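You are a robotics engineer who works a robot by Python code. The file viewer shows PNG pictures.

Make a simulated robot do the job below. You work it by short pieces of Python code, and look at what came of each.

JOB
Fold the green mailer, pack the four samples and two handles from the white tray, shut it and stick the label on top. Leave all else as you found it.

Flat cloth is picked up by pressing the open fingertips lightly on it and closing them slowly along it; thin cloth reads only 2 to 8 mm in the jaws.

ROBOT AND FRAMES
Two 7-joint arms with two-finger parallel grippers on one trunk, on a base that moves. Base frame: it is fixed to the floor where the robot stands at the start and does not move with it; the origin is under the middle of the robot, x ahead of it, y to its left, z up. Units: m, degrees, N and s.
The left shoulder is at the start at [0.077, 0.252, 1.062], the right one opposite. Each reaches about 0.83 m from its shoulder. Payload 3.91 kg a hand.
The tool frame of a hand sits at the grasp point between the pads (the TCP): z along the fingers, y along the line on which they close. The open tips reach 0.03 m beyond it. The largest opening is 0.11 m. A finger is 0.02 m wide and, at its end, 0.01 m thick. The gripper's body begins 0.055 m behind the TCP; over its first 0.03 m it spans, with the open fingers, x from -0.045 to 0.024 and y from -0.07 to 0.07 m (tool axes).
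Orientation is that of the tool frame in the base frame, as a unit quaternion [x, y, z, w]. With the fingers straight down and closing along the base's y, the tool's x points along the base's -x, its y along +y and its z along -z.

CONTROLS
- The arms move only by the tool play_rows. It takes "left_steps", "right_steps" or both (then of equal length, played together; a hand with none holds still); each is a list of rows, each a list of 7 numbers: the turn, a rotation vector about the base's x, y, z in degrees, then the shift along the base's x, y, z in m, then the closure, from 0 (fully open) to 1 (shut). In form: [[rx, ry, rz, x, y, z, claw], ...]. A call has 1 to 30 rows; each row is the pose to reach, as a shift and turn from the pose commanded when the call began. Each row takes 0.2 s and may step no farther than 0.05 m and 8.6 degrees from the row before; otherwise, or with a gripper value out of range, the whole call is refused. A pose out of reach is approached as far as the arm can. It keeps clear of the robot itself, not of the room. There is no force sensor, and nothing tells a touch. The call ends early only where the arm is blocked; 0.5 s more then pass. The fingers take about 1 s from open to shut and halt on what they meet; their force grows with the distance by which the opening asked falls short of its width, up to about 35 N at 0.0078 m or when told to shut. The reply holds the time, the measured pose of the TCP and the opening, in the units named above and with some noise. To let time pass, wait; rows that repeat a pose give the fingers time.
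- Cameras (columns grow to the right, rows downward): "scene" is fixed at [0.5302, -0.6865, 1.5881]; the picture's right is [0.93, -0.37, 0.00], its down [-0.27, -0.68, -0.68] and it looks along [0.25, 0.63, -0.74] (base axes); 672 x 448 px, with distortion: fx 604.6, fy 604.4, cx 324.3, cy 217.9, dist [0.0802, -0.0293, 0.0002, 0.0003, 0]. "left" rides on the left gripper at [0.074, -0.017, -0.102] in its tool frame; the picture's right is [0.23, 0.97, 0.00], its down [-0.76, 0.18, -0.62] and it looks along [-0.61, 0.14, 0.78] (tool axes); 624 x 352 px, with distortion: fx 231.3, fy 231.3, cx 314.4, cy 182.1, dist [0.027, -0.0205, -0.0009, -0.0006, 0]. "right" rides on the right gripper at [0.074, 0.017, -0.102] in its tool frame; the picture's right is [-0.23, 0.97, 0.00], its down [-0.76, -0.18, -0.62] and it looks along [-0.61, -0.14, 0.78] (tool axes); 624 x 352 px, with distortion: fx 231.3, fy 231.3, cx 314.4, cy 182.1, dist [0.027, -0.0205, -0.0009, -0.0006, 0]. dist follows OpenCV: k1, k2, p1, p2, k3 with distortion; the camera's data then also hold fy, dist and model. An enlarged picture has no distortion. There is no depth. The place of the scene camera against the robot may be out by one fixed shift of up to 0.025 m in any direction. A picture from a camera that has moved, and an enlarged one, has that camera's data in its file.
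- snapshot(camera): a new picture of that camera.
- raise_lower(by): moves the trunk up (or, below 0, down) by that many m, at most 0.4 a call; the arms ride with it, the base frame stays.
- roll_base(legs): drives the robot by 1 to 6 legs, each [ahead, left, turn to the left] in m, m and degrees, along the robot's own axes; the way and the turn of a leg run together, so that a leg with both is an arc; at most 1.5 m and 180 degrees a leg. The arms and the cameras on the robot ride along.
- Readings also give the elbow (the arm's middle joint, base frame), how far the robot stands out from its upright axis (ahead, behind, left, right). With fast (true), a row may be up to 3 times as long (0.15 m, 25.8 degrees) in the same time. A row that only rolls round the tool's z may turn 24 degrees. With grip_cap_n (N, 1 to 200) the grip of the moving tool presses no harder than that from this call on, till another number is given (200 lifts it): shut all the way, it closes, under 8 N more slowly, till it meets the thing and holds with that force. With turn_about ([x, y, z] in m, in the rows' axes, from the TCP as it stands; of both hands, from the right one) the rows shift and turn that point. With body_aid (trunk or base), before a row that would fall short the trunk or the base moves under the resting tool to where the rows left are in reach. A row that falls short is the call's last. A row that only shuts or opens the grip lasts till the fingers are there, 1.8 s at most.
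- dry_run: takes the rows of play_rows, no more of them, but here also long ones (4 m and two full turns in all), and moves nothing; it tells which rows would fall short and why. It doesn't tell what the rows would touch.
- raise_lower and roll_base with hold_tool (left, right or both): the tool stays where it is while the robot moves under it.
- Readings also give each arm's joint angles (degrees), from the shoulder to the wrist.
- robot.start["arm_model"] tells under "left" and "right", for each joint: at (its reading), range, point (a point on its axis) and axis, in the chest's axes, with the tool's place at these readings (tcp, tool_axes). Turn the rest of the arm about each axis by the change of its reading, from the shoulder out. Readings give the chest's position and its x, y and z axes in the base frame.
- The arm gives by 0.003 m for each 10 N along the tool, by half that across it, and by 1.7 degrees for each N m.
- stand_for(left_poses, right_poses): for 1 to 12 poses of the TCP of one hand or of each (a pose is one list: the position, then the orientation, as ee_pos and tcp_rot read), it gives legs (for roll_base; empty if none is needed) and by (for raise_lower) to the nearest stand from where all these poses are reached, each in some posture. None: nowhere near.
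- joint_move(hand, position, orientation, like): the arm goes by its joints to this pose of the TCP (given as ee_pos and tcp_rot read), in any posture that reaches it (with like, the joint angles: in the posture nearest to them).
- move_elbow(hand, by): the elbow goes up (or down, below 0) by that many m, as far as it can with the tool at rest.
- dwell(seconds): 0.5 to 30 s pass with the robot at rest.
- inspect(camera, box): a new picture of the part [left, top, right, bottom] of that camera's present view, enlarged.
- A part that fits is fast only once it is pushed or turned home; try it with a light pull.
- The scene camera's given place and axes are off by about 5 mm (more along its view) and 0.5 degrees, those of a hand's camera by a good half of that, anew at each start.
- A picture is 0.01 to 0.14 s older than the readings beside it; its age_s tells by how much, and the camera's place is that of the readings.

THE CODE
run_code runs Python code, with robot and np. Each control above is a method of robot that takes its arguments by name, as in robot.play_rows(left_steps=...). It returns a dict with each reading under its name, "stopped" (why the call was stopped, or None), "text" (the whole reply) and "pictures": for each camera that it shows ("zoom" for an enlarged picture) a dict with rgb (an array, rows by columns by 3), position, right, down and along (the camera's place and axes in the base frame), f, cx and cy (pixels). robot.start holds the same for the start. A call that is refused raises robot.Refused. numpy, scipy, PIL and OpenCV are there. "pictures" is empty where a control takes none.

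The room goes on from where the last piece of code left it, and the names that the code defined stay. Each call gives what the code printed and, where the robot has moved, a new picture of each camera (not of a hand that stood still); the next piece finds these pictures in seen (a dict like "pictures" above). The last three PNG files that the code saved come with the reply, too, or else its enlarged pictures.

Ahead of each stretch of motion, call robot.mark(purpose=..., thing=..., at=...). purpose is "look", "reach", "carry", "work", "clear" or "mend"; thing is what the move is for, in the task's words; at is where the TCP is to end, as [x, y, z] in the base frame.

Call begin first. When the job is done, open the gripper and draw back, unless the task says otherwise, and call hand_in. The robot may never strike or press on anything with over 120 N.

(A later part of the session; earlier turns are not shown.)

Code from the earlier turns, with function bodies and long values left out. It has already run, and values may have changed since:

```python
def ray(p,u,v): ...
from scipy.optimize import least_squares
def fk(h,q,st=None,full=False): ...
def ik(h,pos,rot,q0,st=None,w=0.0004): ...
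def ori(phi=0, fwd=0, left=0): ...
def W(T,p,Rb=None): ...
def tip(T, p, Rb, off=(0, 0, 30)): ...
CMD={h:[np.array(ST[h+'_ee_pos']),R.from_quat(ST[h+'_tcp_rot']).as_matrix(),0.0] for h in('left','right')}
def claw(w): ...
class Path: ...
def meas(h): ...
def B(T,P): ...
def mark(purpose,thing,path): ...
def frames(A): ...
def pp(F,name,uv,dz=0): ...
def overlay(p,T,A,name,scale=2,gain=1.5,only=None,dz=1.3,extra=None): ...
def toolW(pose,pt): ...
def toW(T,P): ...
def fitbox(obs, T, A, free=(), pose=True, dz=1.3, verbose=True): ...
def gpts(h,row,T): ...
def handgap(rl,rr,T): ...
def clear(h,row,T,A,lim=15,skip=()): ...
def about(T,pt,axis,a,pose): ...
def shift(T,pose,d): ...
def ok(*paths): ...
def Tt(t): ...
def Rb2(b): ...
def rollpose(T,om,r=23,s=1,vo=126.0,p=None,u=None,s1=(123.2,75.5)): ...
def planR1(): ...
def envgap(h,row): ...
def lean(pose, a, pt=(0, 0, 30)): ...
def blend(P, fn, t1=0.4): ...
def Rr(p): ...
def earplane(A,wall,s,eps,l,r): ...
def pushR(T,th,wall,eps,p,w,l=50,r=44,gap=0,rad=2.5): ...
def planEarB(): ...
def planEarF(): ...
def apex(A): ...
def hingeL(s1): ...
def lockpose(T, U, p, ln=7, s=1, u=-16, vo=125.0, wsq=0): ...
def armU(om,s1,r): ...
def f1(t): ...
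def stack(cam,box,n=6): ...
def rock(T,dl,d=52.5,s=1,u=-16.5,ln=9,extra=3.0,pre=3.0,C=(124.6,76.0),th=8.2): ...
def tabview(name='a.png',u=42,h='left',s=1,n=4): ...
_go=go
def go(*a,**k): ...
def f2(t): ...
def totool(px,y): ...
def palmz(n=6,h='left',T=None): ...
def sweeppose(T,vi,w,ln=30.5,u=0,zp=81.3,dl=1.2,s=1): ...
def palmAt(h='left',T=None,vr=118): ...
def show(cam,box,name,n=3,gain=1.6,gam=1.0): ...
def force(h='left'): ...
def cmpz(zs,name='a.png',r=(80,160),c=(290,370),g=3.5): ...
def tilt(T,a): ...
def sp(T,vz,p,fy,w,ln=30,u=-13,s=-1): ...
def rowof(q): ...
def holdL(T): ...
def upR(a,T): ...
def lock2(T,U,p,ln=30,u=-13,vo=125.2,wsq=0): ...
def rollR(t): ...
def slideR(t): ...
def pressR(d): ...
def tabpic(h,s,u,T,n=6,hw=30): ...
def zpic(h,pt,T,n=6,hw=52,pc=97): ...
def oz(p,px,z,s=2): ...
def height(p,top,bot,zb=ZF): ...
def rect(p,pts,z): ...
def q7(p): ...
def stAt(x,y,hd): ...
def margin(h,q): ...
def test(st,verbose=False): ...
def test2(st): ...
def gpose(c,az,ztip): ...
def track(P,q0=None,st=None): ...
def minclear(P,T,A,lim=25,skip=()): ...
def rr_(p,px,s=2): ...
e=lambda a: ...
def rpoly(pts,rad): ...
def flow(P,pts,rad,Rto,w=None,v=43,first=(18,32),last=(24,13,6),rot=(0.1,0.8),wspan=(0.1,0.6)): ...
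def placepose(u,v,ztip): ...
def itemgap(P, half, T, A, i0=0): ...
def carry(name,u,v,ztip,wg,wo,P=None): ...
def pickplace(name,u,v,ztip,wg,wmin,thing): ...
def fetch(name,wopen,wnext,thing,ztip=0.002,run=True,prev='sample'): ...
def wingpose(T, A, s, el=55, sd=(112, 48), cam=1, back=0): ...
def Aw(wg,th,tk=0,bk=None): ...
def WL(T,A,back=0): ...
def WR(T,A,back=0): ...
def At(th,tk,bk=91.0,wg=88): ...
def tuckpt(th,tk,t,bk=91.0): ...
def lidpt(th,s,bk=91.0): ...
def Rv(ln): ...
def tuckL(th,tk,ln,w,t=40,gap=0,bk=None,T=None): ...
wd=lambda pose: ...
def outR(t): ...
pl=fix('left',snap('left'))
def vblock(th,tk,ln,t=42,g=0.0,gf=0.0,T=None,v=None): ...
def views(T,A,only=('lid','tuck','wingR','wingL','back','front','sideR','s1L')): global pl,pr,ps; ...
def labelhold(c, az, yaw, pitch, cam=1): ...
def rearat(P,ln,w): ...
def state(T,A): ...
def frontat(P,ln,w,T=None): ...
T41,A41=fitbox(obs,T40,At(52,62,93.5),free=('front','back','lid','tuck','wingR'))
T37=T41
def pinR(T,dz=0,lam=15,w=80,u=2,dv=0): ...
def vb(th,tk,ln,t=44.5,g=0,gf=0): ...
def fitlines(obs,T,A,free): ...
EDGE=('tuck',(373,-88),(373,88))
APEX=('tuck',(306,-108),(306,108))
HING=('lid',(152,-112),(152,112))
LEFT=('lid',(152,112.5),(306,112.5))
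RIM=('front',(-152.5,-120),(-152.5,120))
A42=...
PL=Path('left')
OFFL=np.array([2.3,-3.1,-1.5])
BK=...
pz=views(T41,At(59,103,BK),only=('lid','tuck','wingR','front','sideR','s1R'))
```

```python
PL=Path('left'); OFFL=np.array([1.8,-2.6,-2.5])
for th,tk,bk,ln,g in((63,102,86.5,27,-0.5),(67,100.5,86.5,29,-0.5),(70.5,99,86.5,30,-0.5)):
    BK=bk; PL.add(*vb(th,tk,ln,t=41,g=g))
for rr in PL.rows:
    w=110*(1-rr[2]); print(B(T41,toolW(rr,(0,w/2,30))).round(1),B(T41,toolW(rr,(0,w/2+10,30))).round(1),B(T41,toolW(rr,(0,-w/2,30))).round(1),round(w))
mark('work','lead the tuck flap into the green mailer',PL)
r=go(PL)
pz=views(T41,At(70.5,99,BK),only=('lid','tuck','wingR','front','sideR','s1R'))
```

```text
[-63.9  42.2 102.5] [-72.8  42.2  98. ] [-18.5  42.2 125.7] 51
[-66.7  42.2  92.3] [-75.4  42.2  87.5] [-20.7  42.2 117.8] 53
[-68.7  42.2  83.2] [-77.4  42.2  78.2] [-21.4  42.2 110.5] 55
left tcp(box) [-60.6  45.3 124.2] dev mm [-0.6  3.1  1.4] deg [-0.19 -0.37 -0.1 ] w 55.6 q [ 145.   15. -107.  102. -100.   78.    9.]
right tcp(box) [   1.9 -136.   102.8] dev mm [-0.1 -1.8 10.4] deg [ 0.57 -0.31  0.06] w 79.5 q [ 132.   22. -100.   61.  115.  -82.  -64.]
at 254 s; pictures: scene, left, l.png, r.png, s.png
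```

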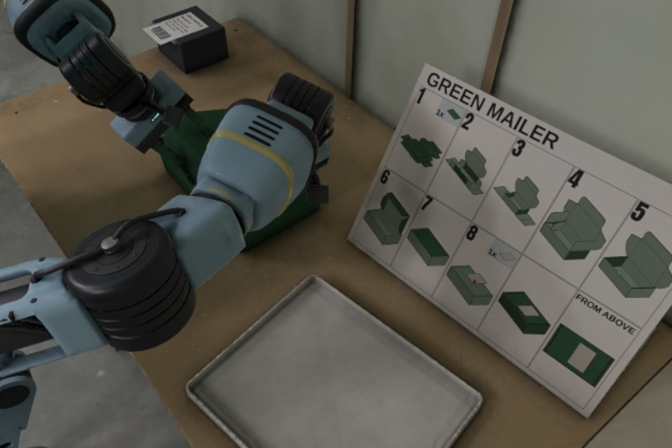

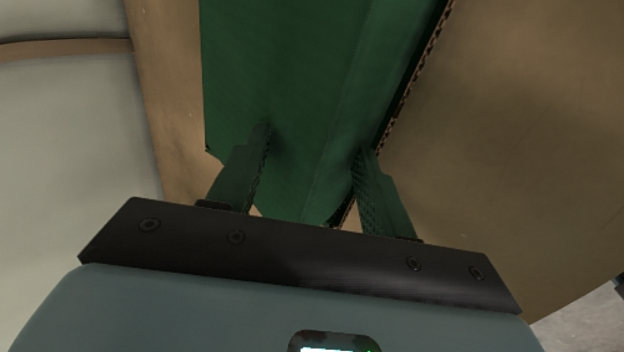

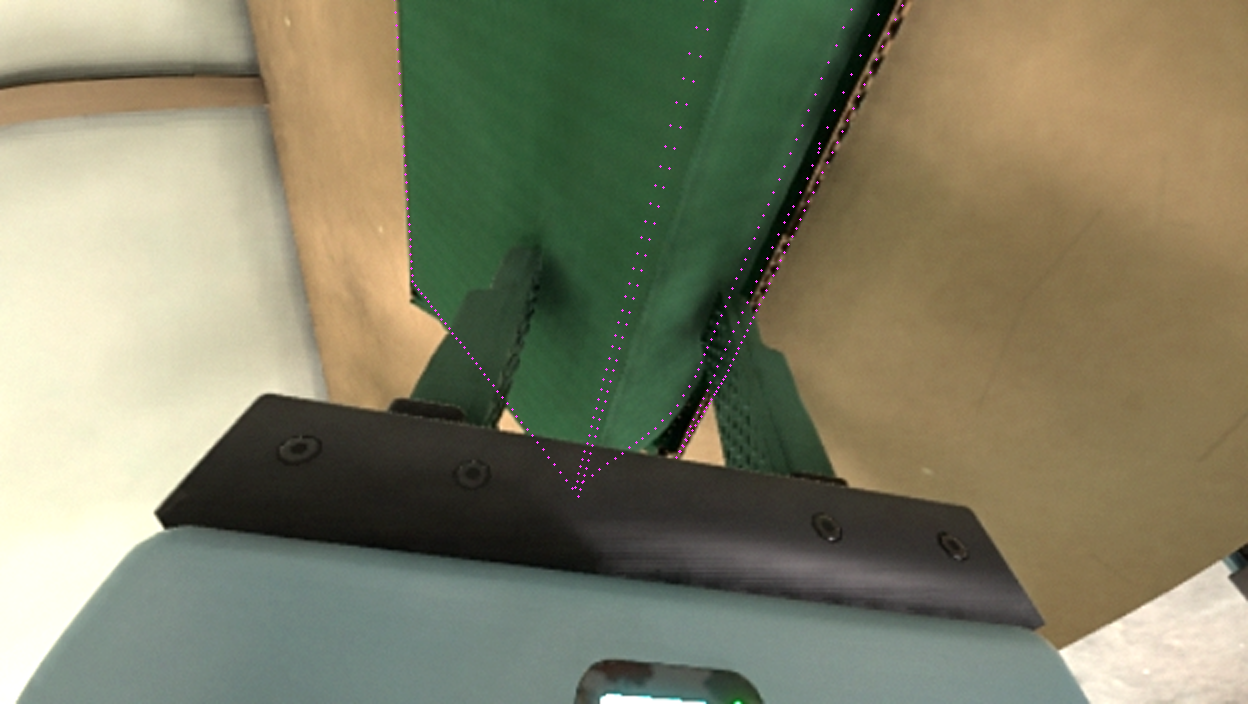

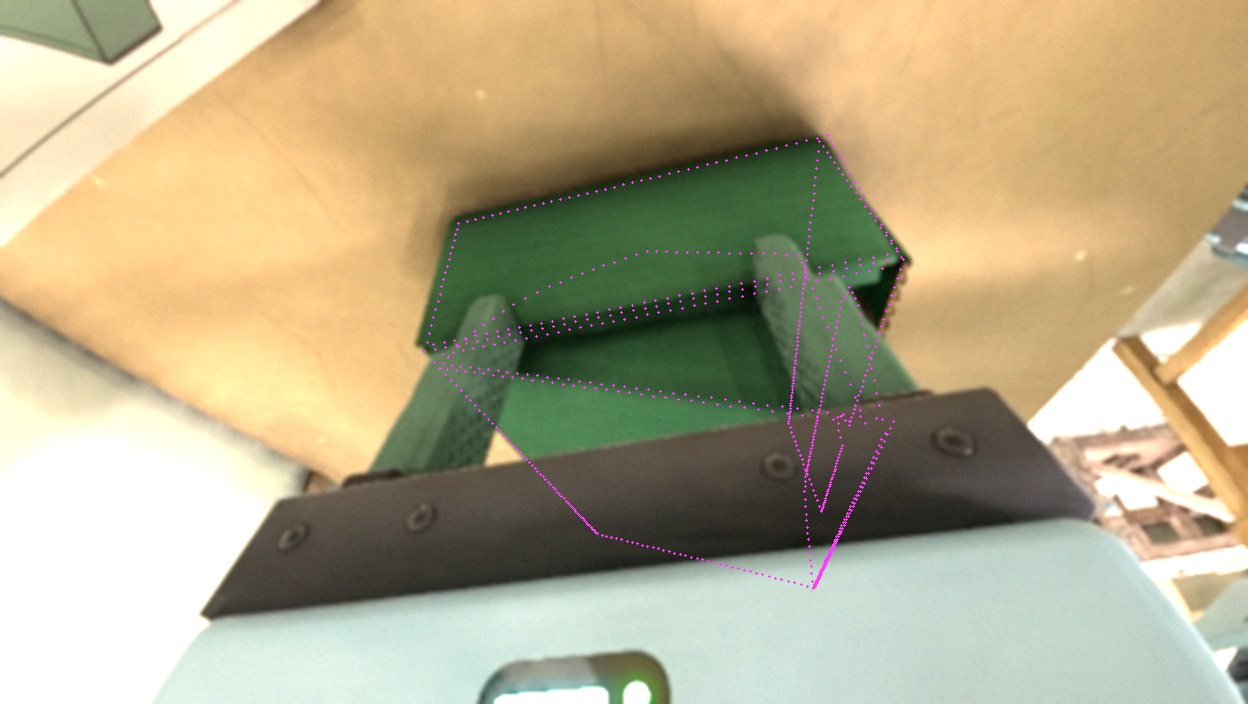

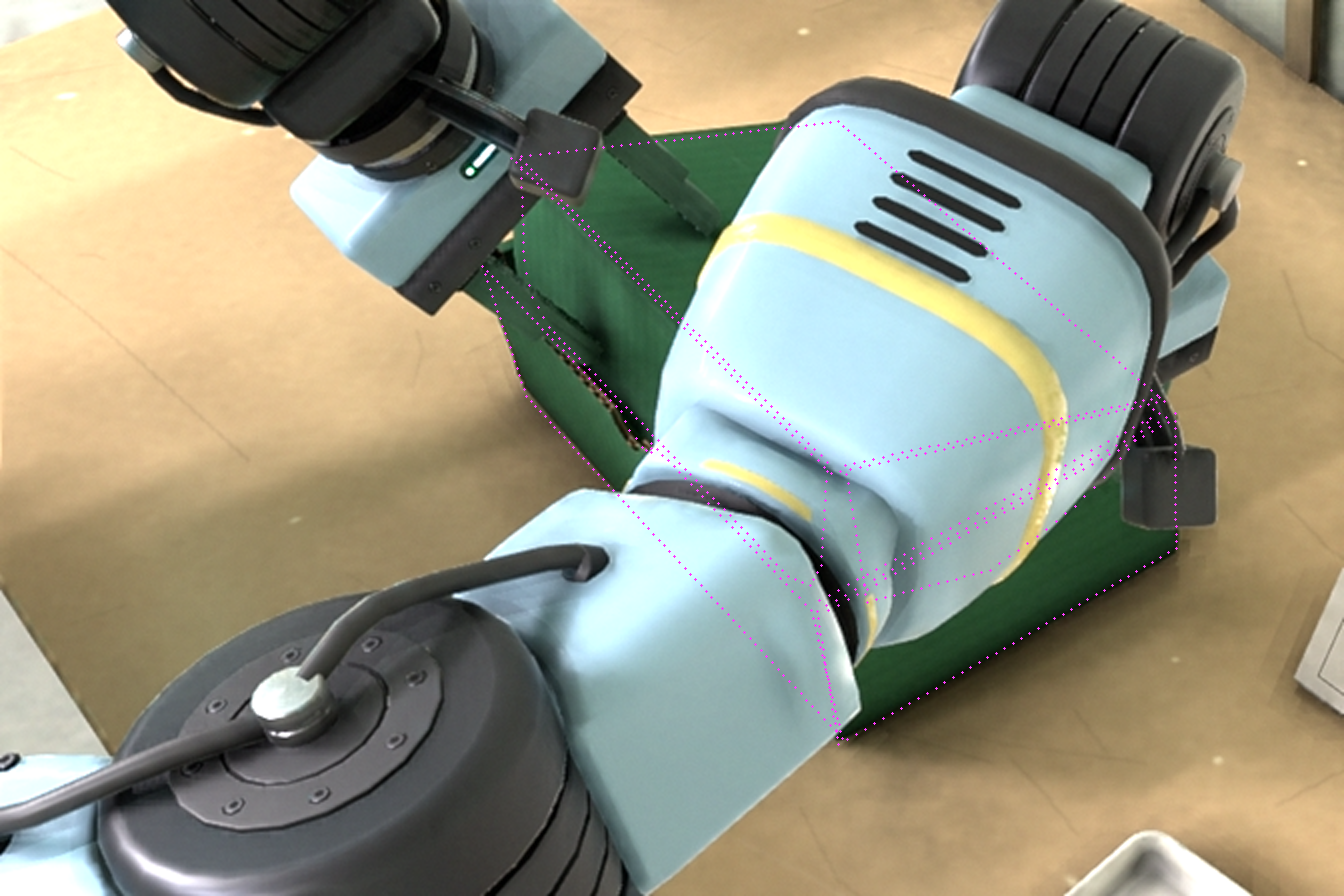

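```python
import inspect as _i
print(CMD)
print(meas('left'),meas('right'))
```

```text
{'left': [array([0.6021, 0.1009, 0.9633]), array([[ 0.2864, -0.8297,  0.4791],
       [-0.9581, -0.248 ,  0.1432],
       [ 0.    , -0.5   , -0.866 ]]), 0.5031791584522756], 'right': [array([ 0.7121, -0.0504,  0.9329]), array([[ 0.2767, -0.9581, -0.0741],
       [-0.9255, -0.2864,  0.248 ],
       [-0.2588, -0.    , -0.9659]]), 0.2727272727272727]}
(array([0.6007, 0.1037, 0.9647]), array([[ 0.2847, -0.8266,  0.4855],
       [-0.9586, -0.2473,  0.1411],
       [ 0.0034, -0.5055, -0.8628]])) (array([ 0.7125, -0.0521,  0.9433]), array([[ 0.2783, -0.9578, -0.072 ],
       [-0.9223, -0.2874,  0.2585],
       [-0.2683, -0.0055, -0.9633]]))
at 254 s; pictures: none, as the robot has not moved
```

```python
A41=At(71,97,86.5); A41['front']=86.5
print(A41)
p=views(T41,A41)
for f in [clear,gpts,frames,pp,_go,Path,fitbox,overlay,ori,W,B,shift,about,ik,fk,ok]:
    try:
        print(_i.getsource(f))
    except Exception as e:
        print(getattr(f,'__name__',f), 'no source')
```

```text
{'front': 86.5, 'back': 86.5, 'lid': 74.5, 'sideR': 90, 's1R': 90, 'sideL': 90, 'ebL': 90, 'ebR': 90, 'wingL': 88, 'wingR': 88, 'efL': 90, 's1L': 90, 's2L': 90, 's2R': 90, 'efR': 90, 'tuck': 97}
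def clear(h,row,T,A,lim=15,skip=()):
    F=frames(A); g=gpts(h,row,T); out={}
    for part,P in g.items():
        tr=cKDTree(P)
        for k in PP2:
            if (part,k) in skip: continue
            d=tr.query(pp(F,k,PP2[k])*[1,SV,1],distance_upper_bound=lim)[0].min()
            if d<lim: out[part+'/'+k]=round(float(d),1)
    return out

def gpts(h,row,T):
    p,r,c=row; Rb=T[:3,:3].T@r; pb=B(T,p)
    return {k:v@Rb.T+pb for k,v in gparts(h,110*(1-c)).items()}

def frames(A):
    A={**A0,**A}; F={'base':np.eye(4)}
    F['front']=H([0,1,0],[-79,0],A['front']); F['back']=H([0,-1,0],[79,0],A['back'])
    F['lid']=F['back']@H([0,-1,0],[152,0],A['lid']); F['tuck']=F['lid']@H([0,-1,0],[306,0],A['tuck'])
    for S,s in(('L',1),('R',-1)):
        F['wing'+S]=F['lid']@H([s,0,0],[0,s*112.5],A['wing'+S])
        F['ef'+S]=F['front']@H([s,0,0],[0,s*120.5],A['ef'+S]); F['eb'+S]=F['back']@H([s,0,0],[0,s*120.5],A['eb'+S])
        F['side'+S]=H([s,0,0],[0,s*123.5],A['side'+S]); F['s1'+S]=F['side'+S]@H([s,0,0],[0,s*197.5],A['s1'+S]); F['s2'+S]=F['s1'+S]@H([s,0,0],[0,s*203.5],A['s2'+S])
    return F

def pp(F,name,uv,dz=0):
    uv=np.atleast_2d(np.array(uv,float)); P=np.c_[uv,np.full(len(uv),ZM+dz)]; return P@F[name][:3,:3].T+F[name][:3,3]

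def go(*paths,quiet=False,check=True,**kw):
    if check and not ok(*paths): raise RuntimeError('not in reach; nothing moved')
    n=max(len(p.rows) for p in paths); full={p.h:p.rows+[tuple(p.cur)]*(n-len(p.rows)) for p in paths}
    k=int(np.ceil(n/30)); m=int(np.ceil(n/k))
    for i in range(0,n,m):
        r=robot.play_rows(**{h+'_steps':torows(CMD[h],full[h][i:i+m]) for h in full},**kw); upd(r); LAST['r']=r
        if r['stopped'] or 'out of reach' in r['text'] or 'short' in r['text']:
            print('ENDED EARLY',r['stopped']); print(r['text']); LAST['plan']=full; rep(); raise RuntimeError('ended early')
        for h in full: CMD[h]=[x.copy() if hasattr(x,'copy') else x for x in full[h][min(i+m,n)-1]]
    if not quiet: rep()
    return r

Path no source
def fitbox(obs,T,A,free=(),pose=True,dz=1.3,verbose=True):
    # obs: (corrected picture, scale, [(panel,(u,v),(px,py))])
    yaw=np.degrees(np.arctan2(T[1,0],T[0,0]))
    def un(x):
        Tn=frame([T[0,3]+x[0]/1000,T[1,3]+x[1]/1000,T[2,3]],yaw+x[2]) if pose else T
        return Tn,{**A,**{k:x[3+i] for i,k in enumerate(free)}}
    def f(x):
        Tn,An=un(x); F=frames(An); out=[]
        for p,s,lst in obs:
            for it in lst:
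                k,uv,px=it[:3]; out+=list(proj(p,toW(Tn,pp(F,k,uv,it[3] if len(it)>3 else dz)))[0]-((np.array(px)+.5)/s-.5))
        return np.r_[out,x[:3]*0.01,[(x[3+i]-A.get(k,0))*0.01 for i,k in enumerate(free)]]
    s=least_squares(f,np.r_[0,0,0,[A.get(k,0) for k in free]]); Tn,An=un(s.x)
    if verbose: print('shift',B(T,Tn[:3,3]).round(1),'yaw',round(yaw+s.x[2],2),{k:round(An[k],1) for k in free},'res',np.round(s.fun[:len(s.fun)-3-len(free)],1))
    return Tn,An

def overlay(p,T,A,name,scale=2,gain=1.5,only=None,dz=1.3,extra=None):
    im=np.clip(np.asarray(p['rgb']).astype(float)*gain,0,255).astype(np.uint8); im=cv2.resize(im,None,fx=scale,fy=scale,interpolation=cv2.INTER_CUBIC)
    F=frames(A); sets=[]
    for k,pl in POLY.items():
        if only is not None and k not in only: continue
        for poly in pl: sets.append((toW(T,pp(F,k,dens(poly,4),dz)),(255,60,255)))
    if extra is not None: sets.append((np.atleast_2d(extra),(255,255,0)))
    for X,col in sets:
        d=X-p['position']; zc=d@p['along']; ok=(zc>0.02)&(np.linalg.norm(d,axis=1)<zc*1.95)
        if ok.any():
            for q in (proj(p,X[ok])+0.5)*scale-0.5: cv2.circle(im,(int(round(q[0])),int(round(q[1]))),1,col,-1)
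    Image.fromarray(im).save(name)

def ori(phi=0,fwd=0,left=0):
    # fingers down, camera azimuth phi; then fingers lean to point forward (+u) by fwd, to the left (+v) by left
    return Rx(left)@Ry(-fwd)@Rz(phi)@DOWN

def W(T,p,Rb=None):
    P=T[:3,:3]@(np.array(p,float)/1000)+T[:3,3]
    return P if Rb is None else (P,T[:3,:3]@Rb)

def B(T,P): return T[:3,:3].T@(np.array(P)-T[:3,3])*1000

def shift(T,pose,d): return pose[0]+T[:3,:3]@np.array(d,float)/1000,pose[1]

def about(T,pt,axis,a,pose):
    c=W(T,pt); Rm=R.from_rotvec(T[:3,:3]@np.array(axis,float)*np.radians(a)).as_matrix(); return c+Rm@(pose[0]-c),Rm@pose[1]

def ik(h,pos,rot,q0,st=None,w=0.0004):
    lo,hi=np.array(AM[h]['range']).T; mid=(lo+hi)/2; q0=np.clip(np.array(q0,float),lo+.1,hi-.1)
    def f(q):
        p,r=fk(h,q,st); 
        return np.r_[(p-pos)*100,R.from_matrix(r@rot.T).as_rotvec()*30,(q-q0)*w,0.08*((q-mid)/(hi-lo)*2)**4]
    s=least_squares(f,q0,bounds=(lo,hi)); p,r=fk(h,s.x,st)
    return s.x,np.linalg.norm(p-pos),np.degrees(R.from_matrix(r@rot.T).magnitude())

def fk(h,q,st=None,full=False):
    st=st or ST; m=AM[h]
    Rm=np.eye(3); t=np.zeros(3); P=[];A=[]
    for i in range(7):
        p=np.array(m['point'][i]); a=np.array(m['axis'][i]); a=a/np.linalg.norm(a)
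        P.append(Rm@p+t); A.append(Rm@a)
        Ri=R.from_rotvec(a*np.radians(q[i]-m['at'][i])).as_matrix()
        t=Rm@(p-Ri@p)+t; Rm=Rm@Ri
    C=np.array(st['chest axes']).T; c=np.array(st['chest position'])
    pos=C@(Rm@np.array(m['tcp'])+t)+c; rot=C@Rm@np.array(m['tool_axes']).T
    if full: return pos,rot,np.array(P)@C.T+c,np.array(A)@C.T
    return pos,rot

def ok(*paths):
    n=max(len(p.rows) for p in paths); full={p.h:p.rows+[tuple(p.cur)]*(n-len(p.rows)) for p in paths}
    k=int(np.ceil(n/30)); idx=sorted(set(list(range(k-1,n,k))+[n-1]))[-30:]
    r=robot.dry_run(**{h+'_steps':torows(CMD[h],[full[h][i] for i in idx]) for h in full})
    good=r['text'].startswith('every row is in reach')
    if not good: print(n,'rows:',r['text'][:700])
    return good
at 254 s; pictures: l.png, r.png, s.png
```

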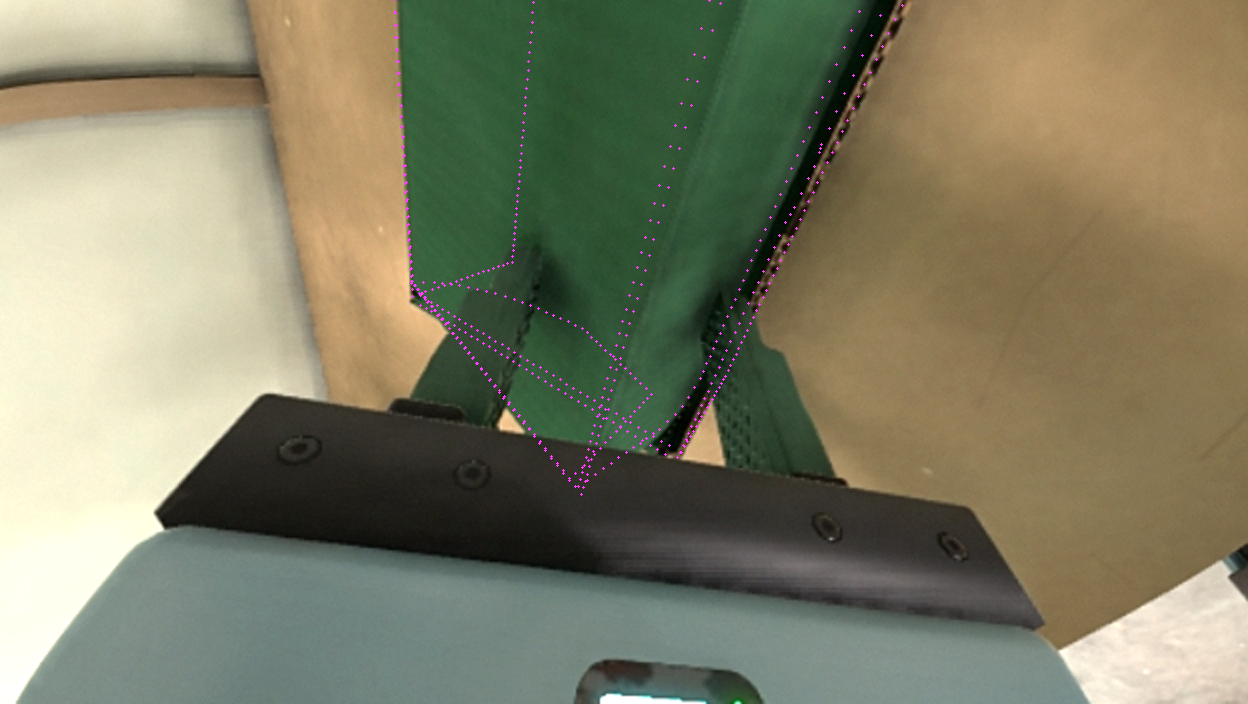

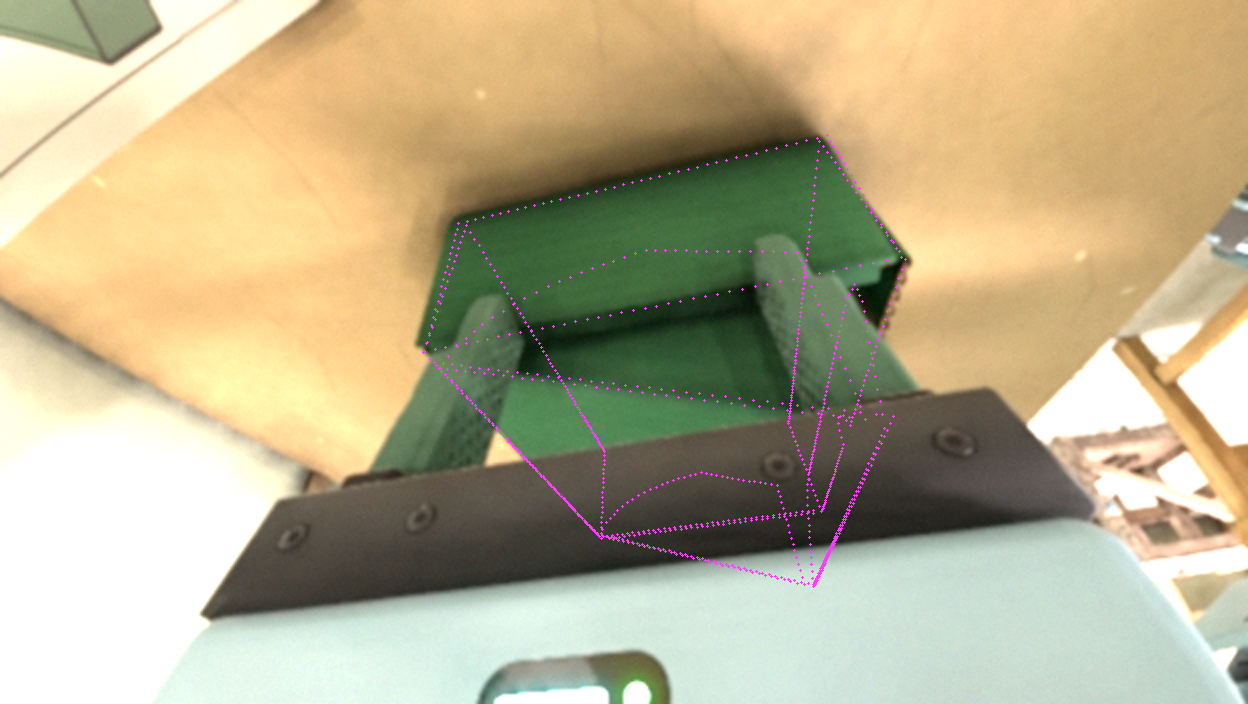

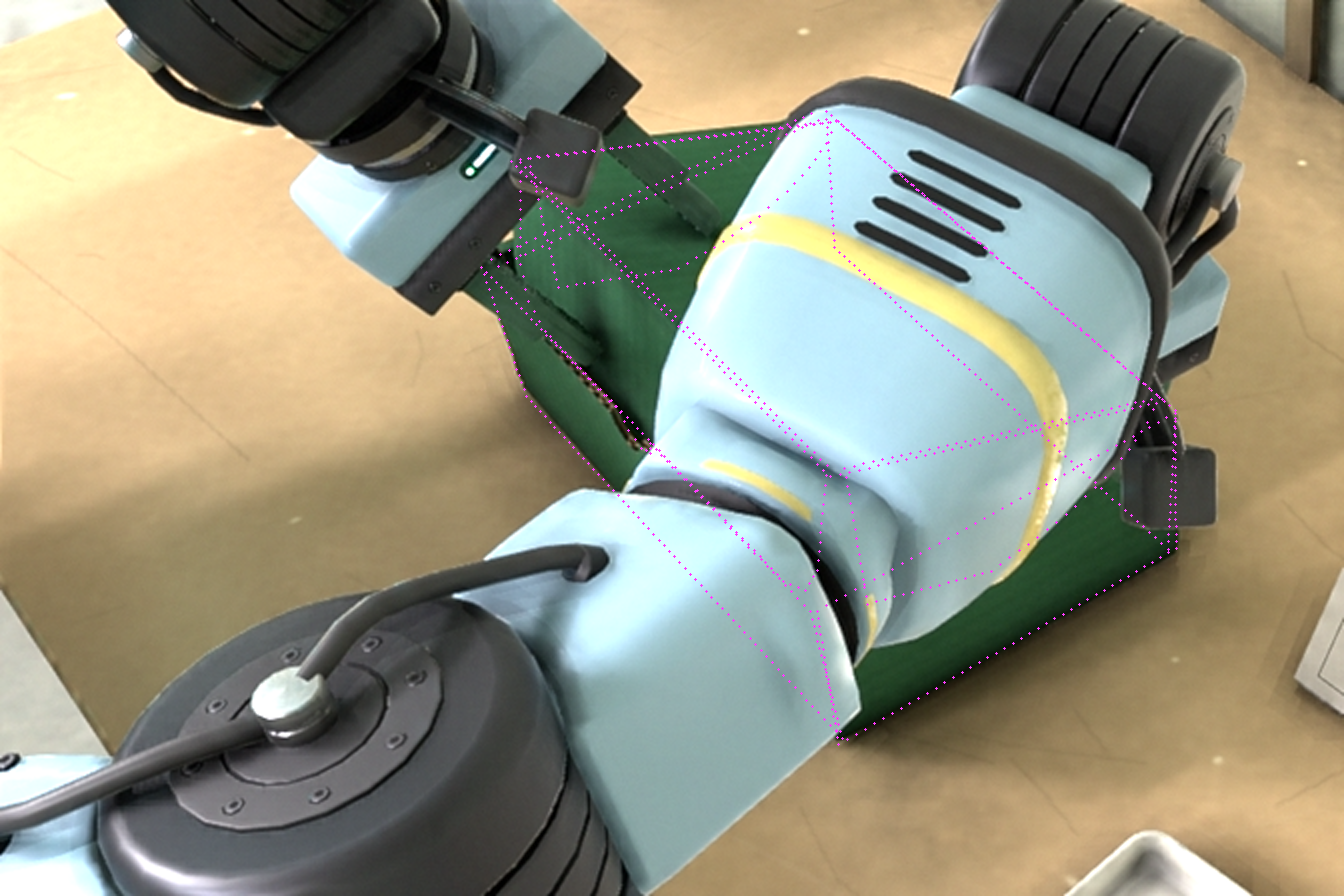

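```python
def rear(u,z,ln,w,v=42.2): return (*tip(T41,[u,v,z],Rv(ln),(0,-w/2,30)),claw(w))
P=Path('left')
seq=[(-22.2,109,26,55),(-23.2,106.5,20,57),(-24.2,104,15,66),(-25.2,101.5,12,76),(-26,99,11,84)]
for s in seq:
    P.add(*rear(*s)); r_=rear(*s); Rm=Rv(s[2]); print(s,(np.array([s[0],42.2,s[1]])+Rm[:,1]*s[3]).round(1),(np.array([s[0],42.2,s[1]])+Rm[:,1]*(s[3]+10)).round(1), round(handgap(r_,tuple(CMD['right']),T41),1))
print(track(P)[-1])
fin=rear(-31.5,71,10,84); print(handgap(fin,tuple(CMD['right']),T41), clear('left',fin,T41,At(90,90,90),25))
mark('work','lid of the green mailer',fin[0])
go(P); print(force('left'),force('right'))
A42=At(77,92,87.5); A42['front']=86.5
p=views(T41,A42)
```

```text
(-22.2, 109, 26, 55) [-71.6  42.2  84.9] [-80.6  42.2  80.5] 77.5
(-23.2, 106.5, 20, 57) [-76.8  42.2  87. ] [-86.2  42.2  83.6] 72.1
(-24.2, 104, 15, 66) [-88.   42.2  86.9] [-97.6  42.2  84.3] 69.3
(-25.2, 101.5, 12, 76) [-99.5  42.2  85.7] [-109.3   42.2   83.6] 68.6
(-26, 99, 11, 84) [-108.5   42.2   83. ] [-118.3   42.2   81.1] 69.3
(np.float64(0.0), array([137.,  15., -96.,  91., -87.,  87.,  -4.]))
65.07386237288607 {'fing/lid': 0.9}
left tcp(box) [-71.3  44.8 120.8] dev mm [1.6 2.6 0.4] deg [-0.33 -0.27 -0.09] w 84.8 q [ 140.   15. -101.   92.  -83.   82.   -4.]
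right tcp(box) [   1.9 -136.   102.8] dev mm [-0.1 -1.8 10.4] deg [ 0.57 -0.31  0.06] w 79.5 q [ 132.   22. -100.   61.  115.  -82.  -64.]
(array([12., 17.,  6.]), 22) (array([-1., -2., 39.]), 39)
at 256 s; pictures: scene, left, l.png, r.png, s.png
```

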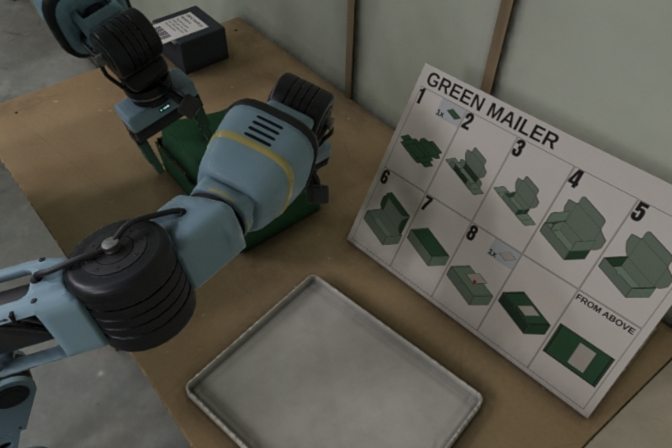

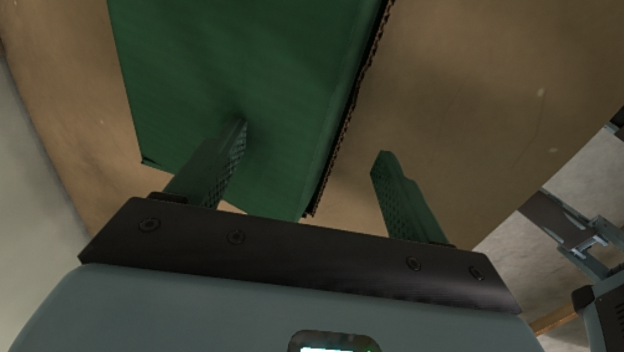

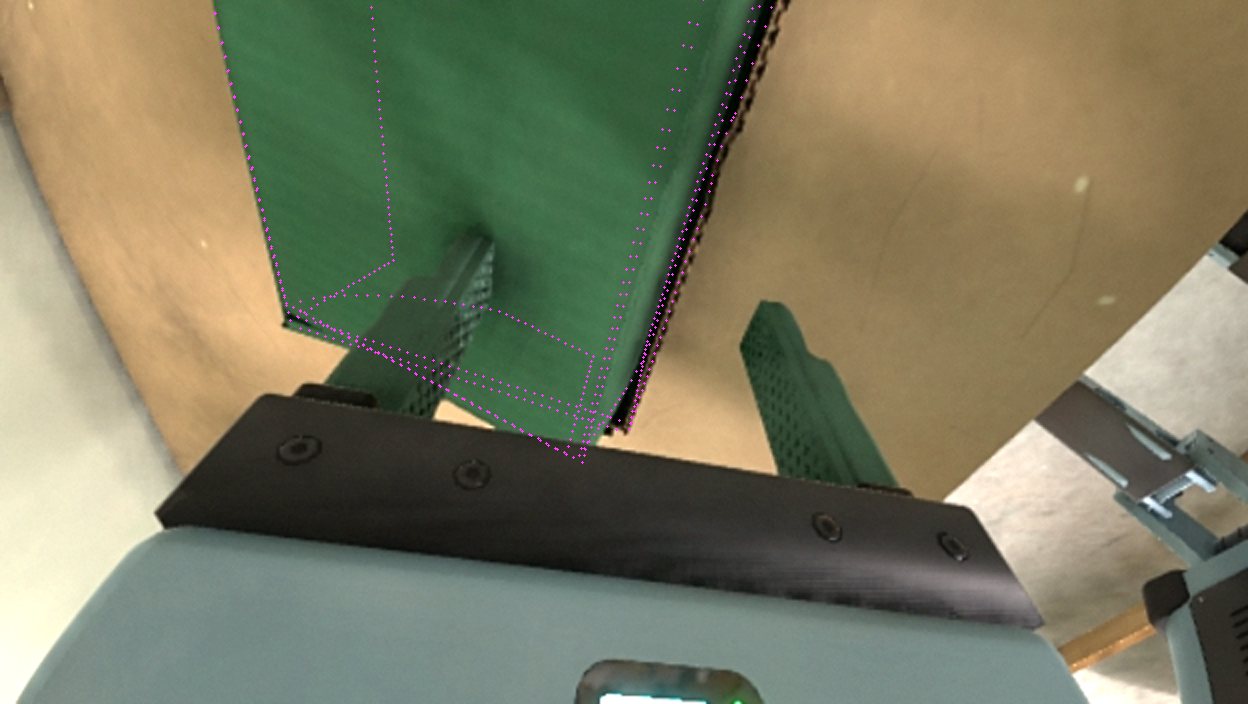

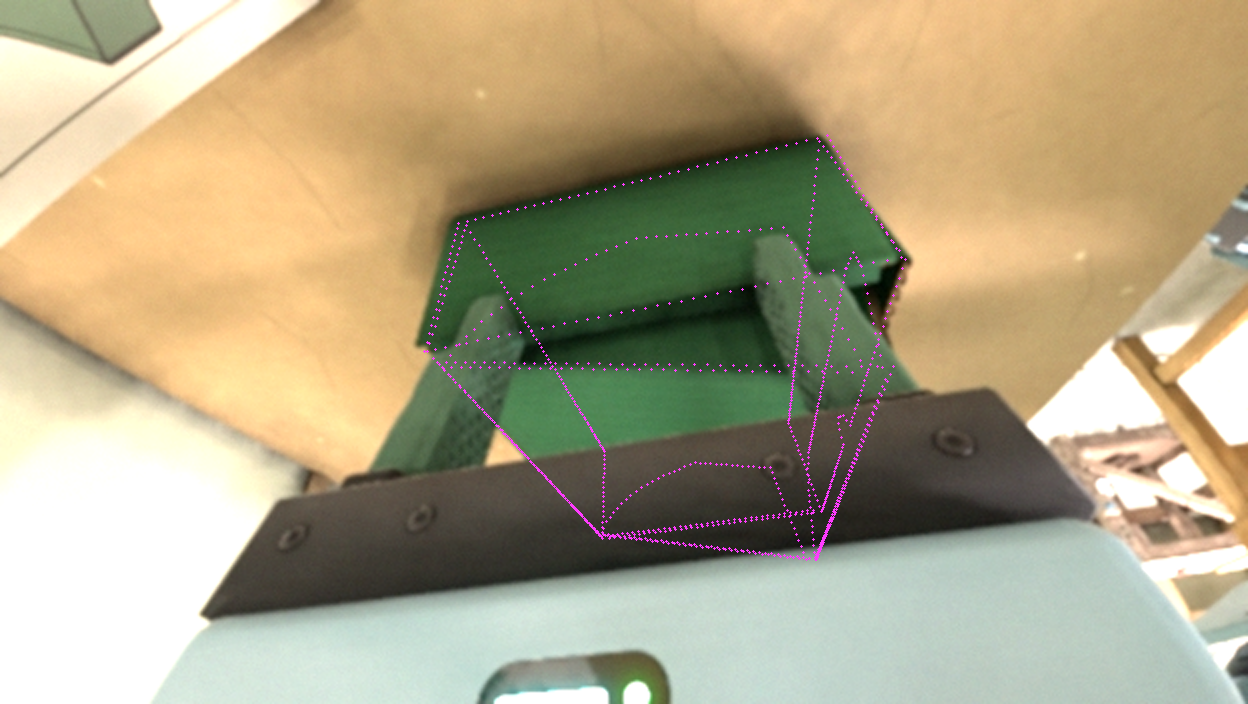

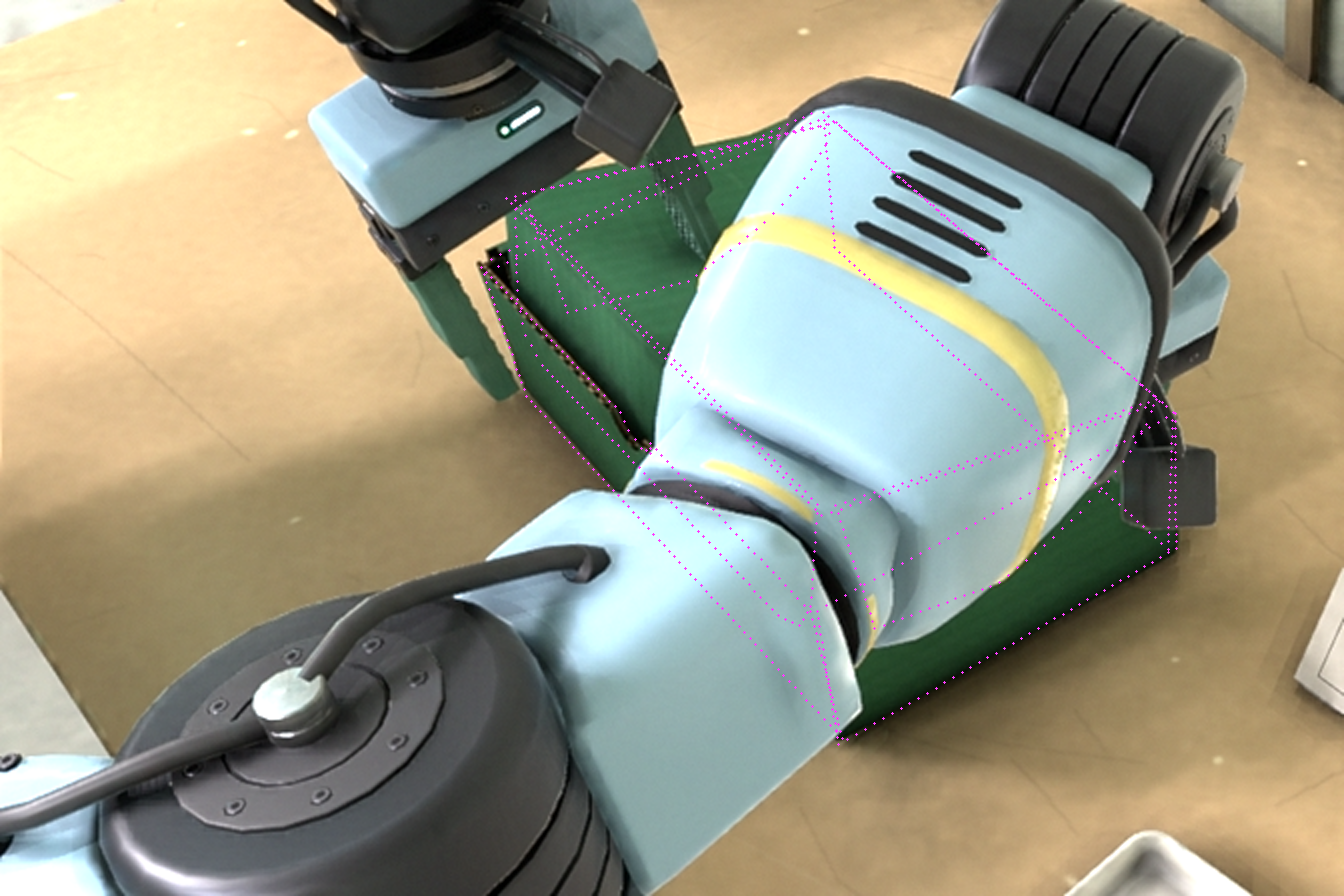

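```python
P=Path('left')
for s in [(-27.2,93.5,11,84),(-28.8,86.5,10.5,84),(-30.2,80,10,84),(-31.2,75.5,10,84),(-31.6,73,10,84)]:
    P.add(*rear(*s,v=43))
go(P); print(force('left'),force('right'))
pm,rm=meas('left'); print(B(T41,pm+rm@[0,-0.042,0.03]))
A42=At(90,90,89); A42['front']=86.5
p=views(T41,A42)
```

```text
left tcp(box) [-78.7  45.5  96.7] dev mm [-0.6  2.5  1.4] deg [-0.16 -0.71 -0.17] w 84.3 q [ 138.   15. -102.   94.  -85.   81.   -3.]
right tcp(box) [   1.9 -136.   102.8] dev mm [-0.1 -1.8 10.4] deg [ 0.57 -0.31  0.06] w 79.5 q [ 132.   22. -100.   61.  115.  -82.  -64.]
(array([-2., 16.,  8.]), 18) (array([-1., -2., 39.]), 39)
[-31.8845  45.2606  75.0313]
at 257 s; pictures: scene, left, l.png, r.png, s.png
```

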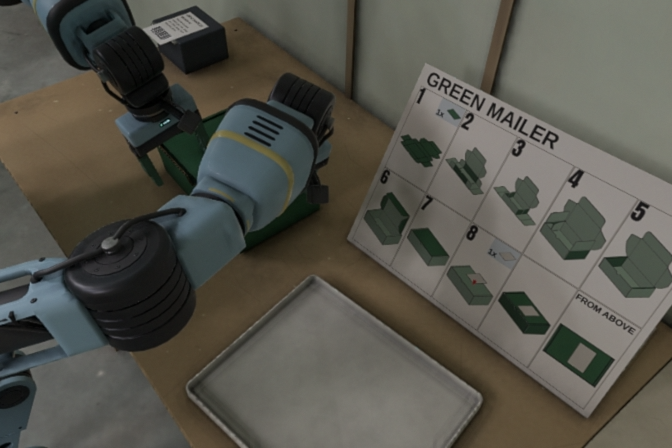

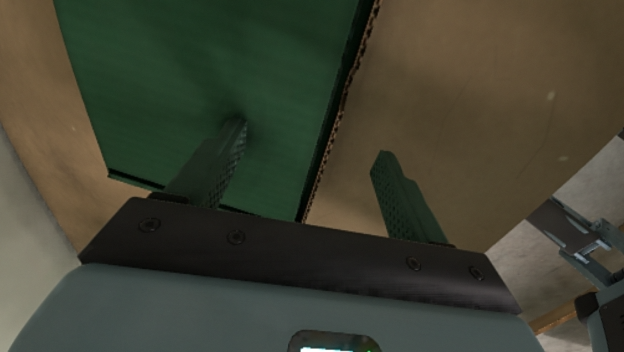

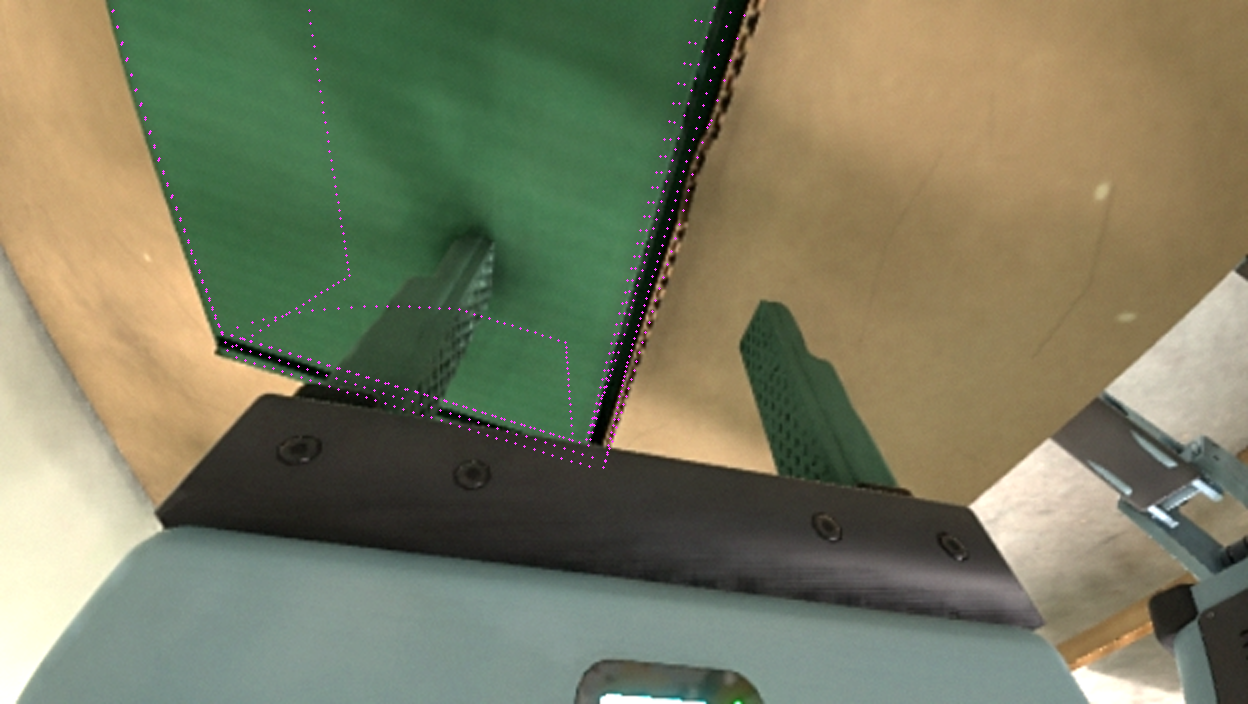

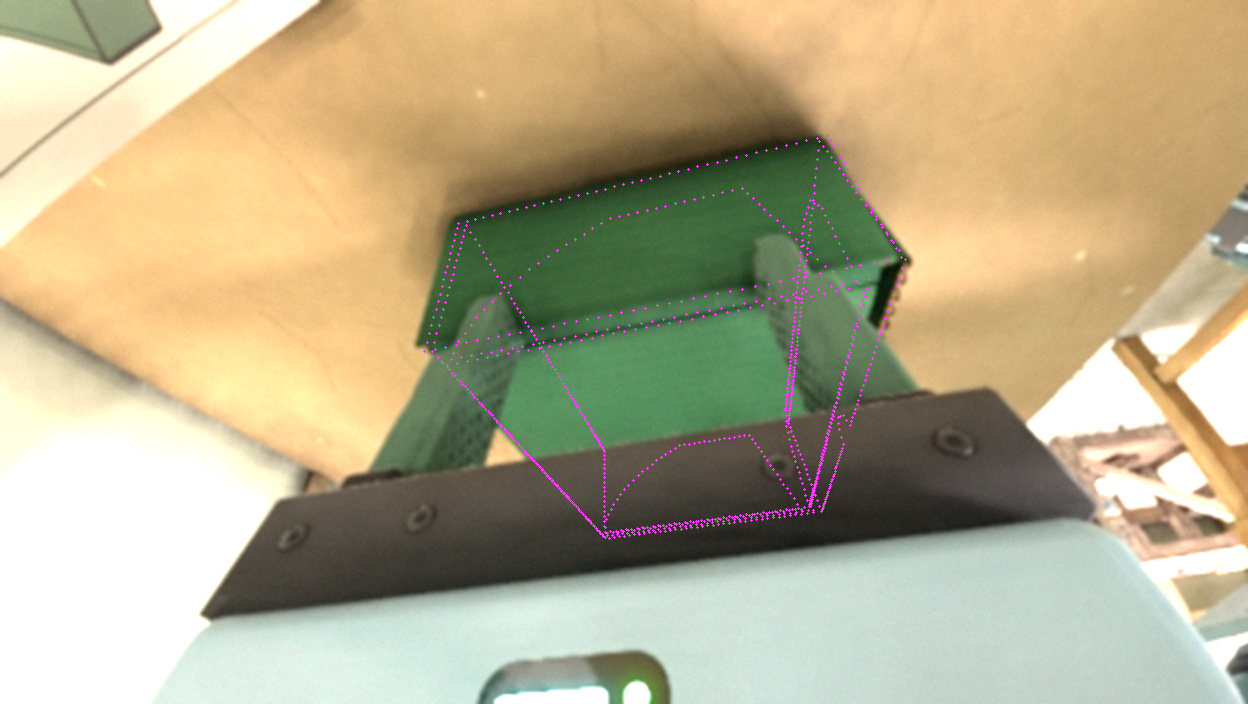

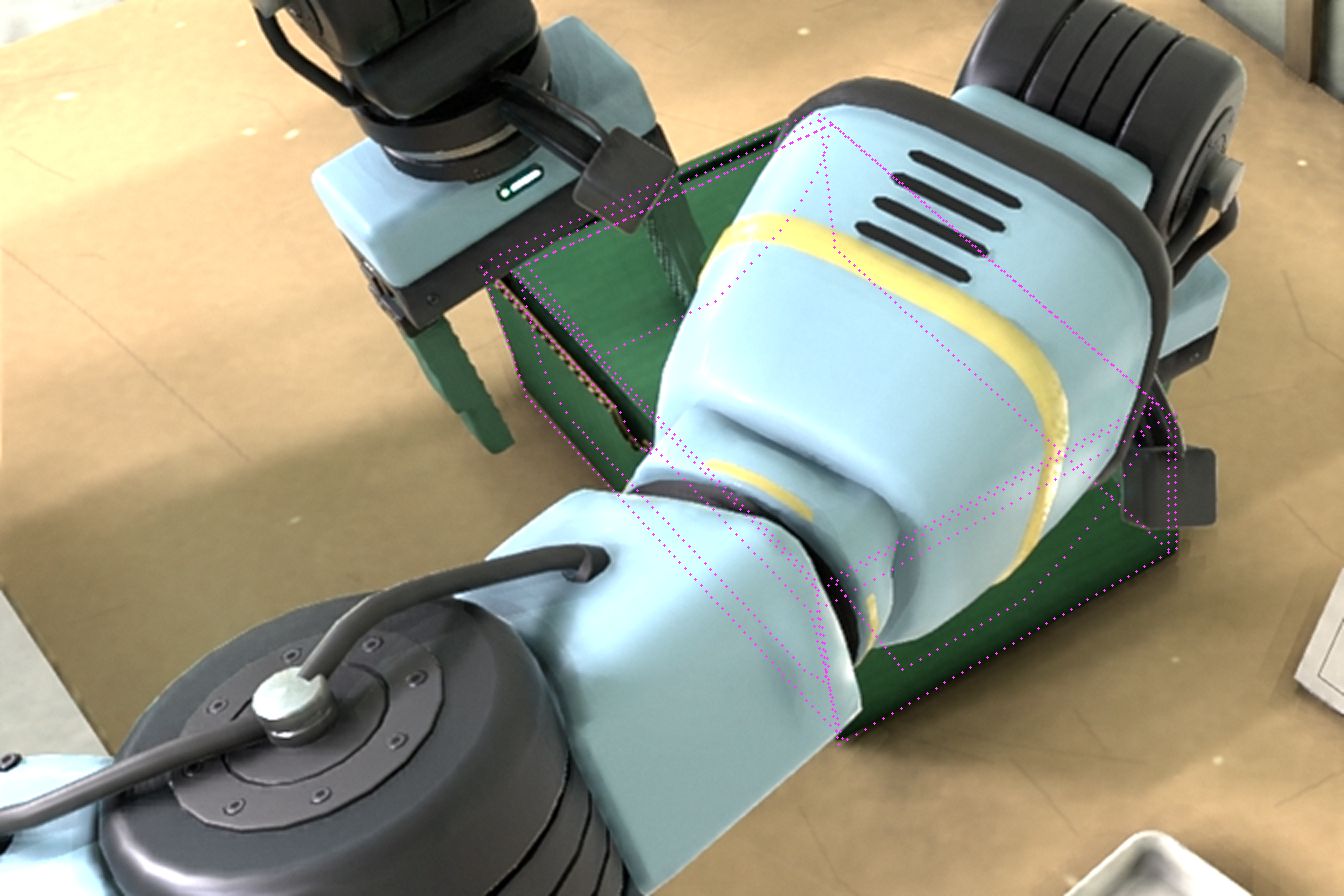

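```python
P=Path('left')
for s in [(-31.8,70.5,10,84),(-32,68.5,10,84)]:
    P.add(*rear(*s,v=44))
go(P); print(force('left'),force('right'))
pm,rm=meas('left'); print(B(T41,pm+rm@[0,-0.042,0.03]))
A42=At(91,90,89); A42['front']=86.5
p=views(T41,A42)
```

```text
left tcp(box) [-79.7  47.   94.3] dev mm [-1.2  3.   3.5] deg [-0.23 -0.62 -0.17] w 84.3 q [ 138.   16. -102.   94.  -85.   81.   -3.]
right tcp(box) [   1.9 -136.   102.8] dev mm [-0.1 -1.8 10.4] deg [ 0.57 -0.31  0.06] w 79.5 q [ 132.   22. -100.   61.  115.  -82.  -64.]
(array([-5., 20., 15.]), 25) (array([-1., -2., 39.]), 39)
[-32.9168  46.7802  72.5567]
at 258 s; pictures: scene, l.png, r.png, s.png
```

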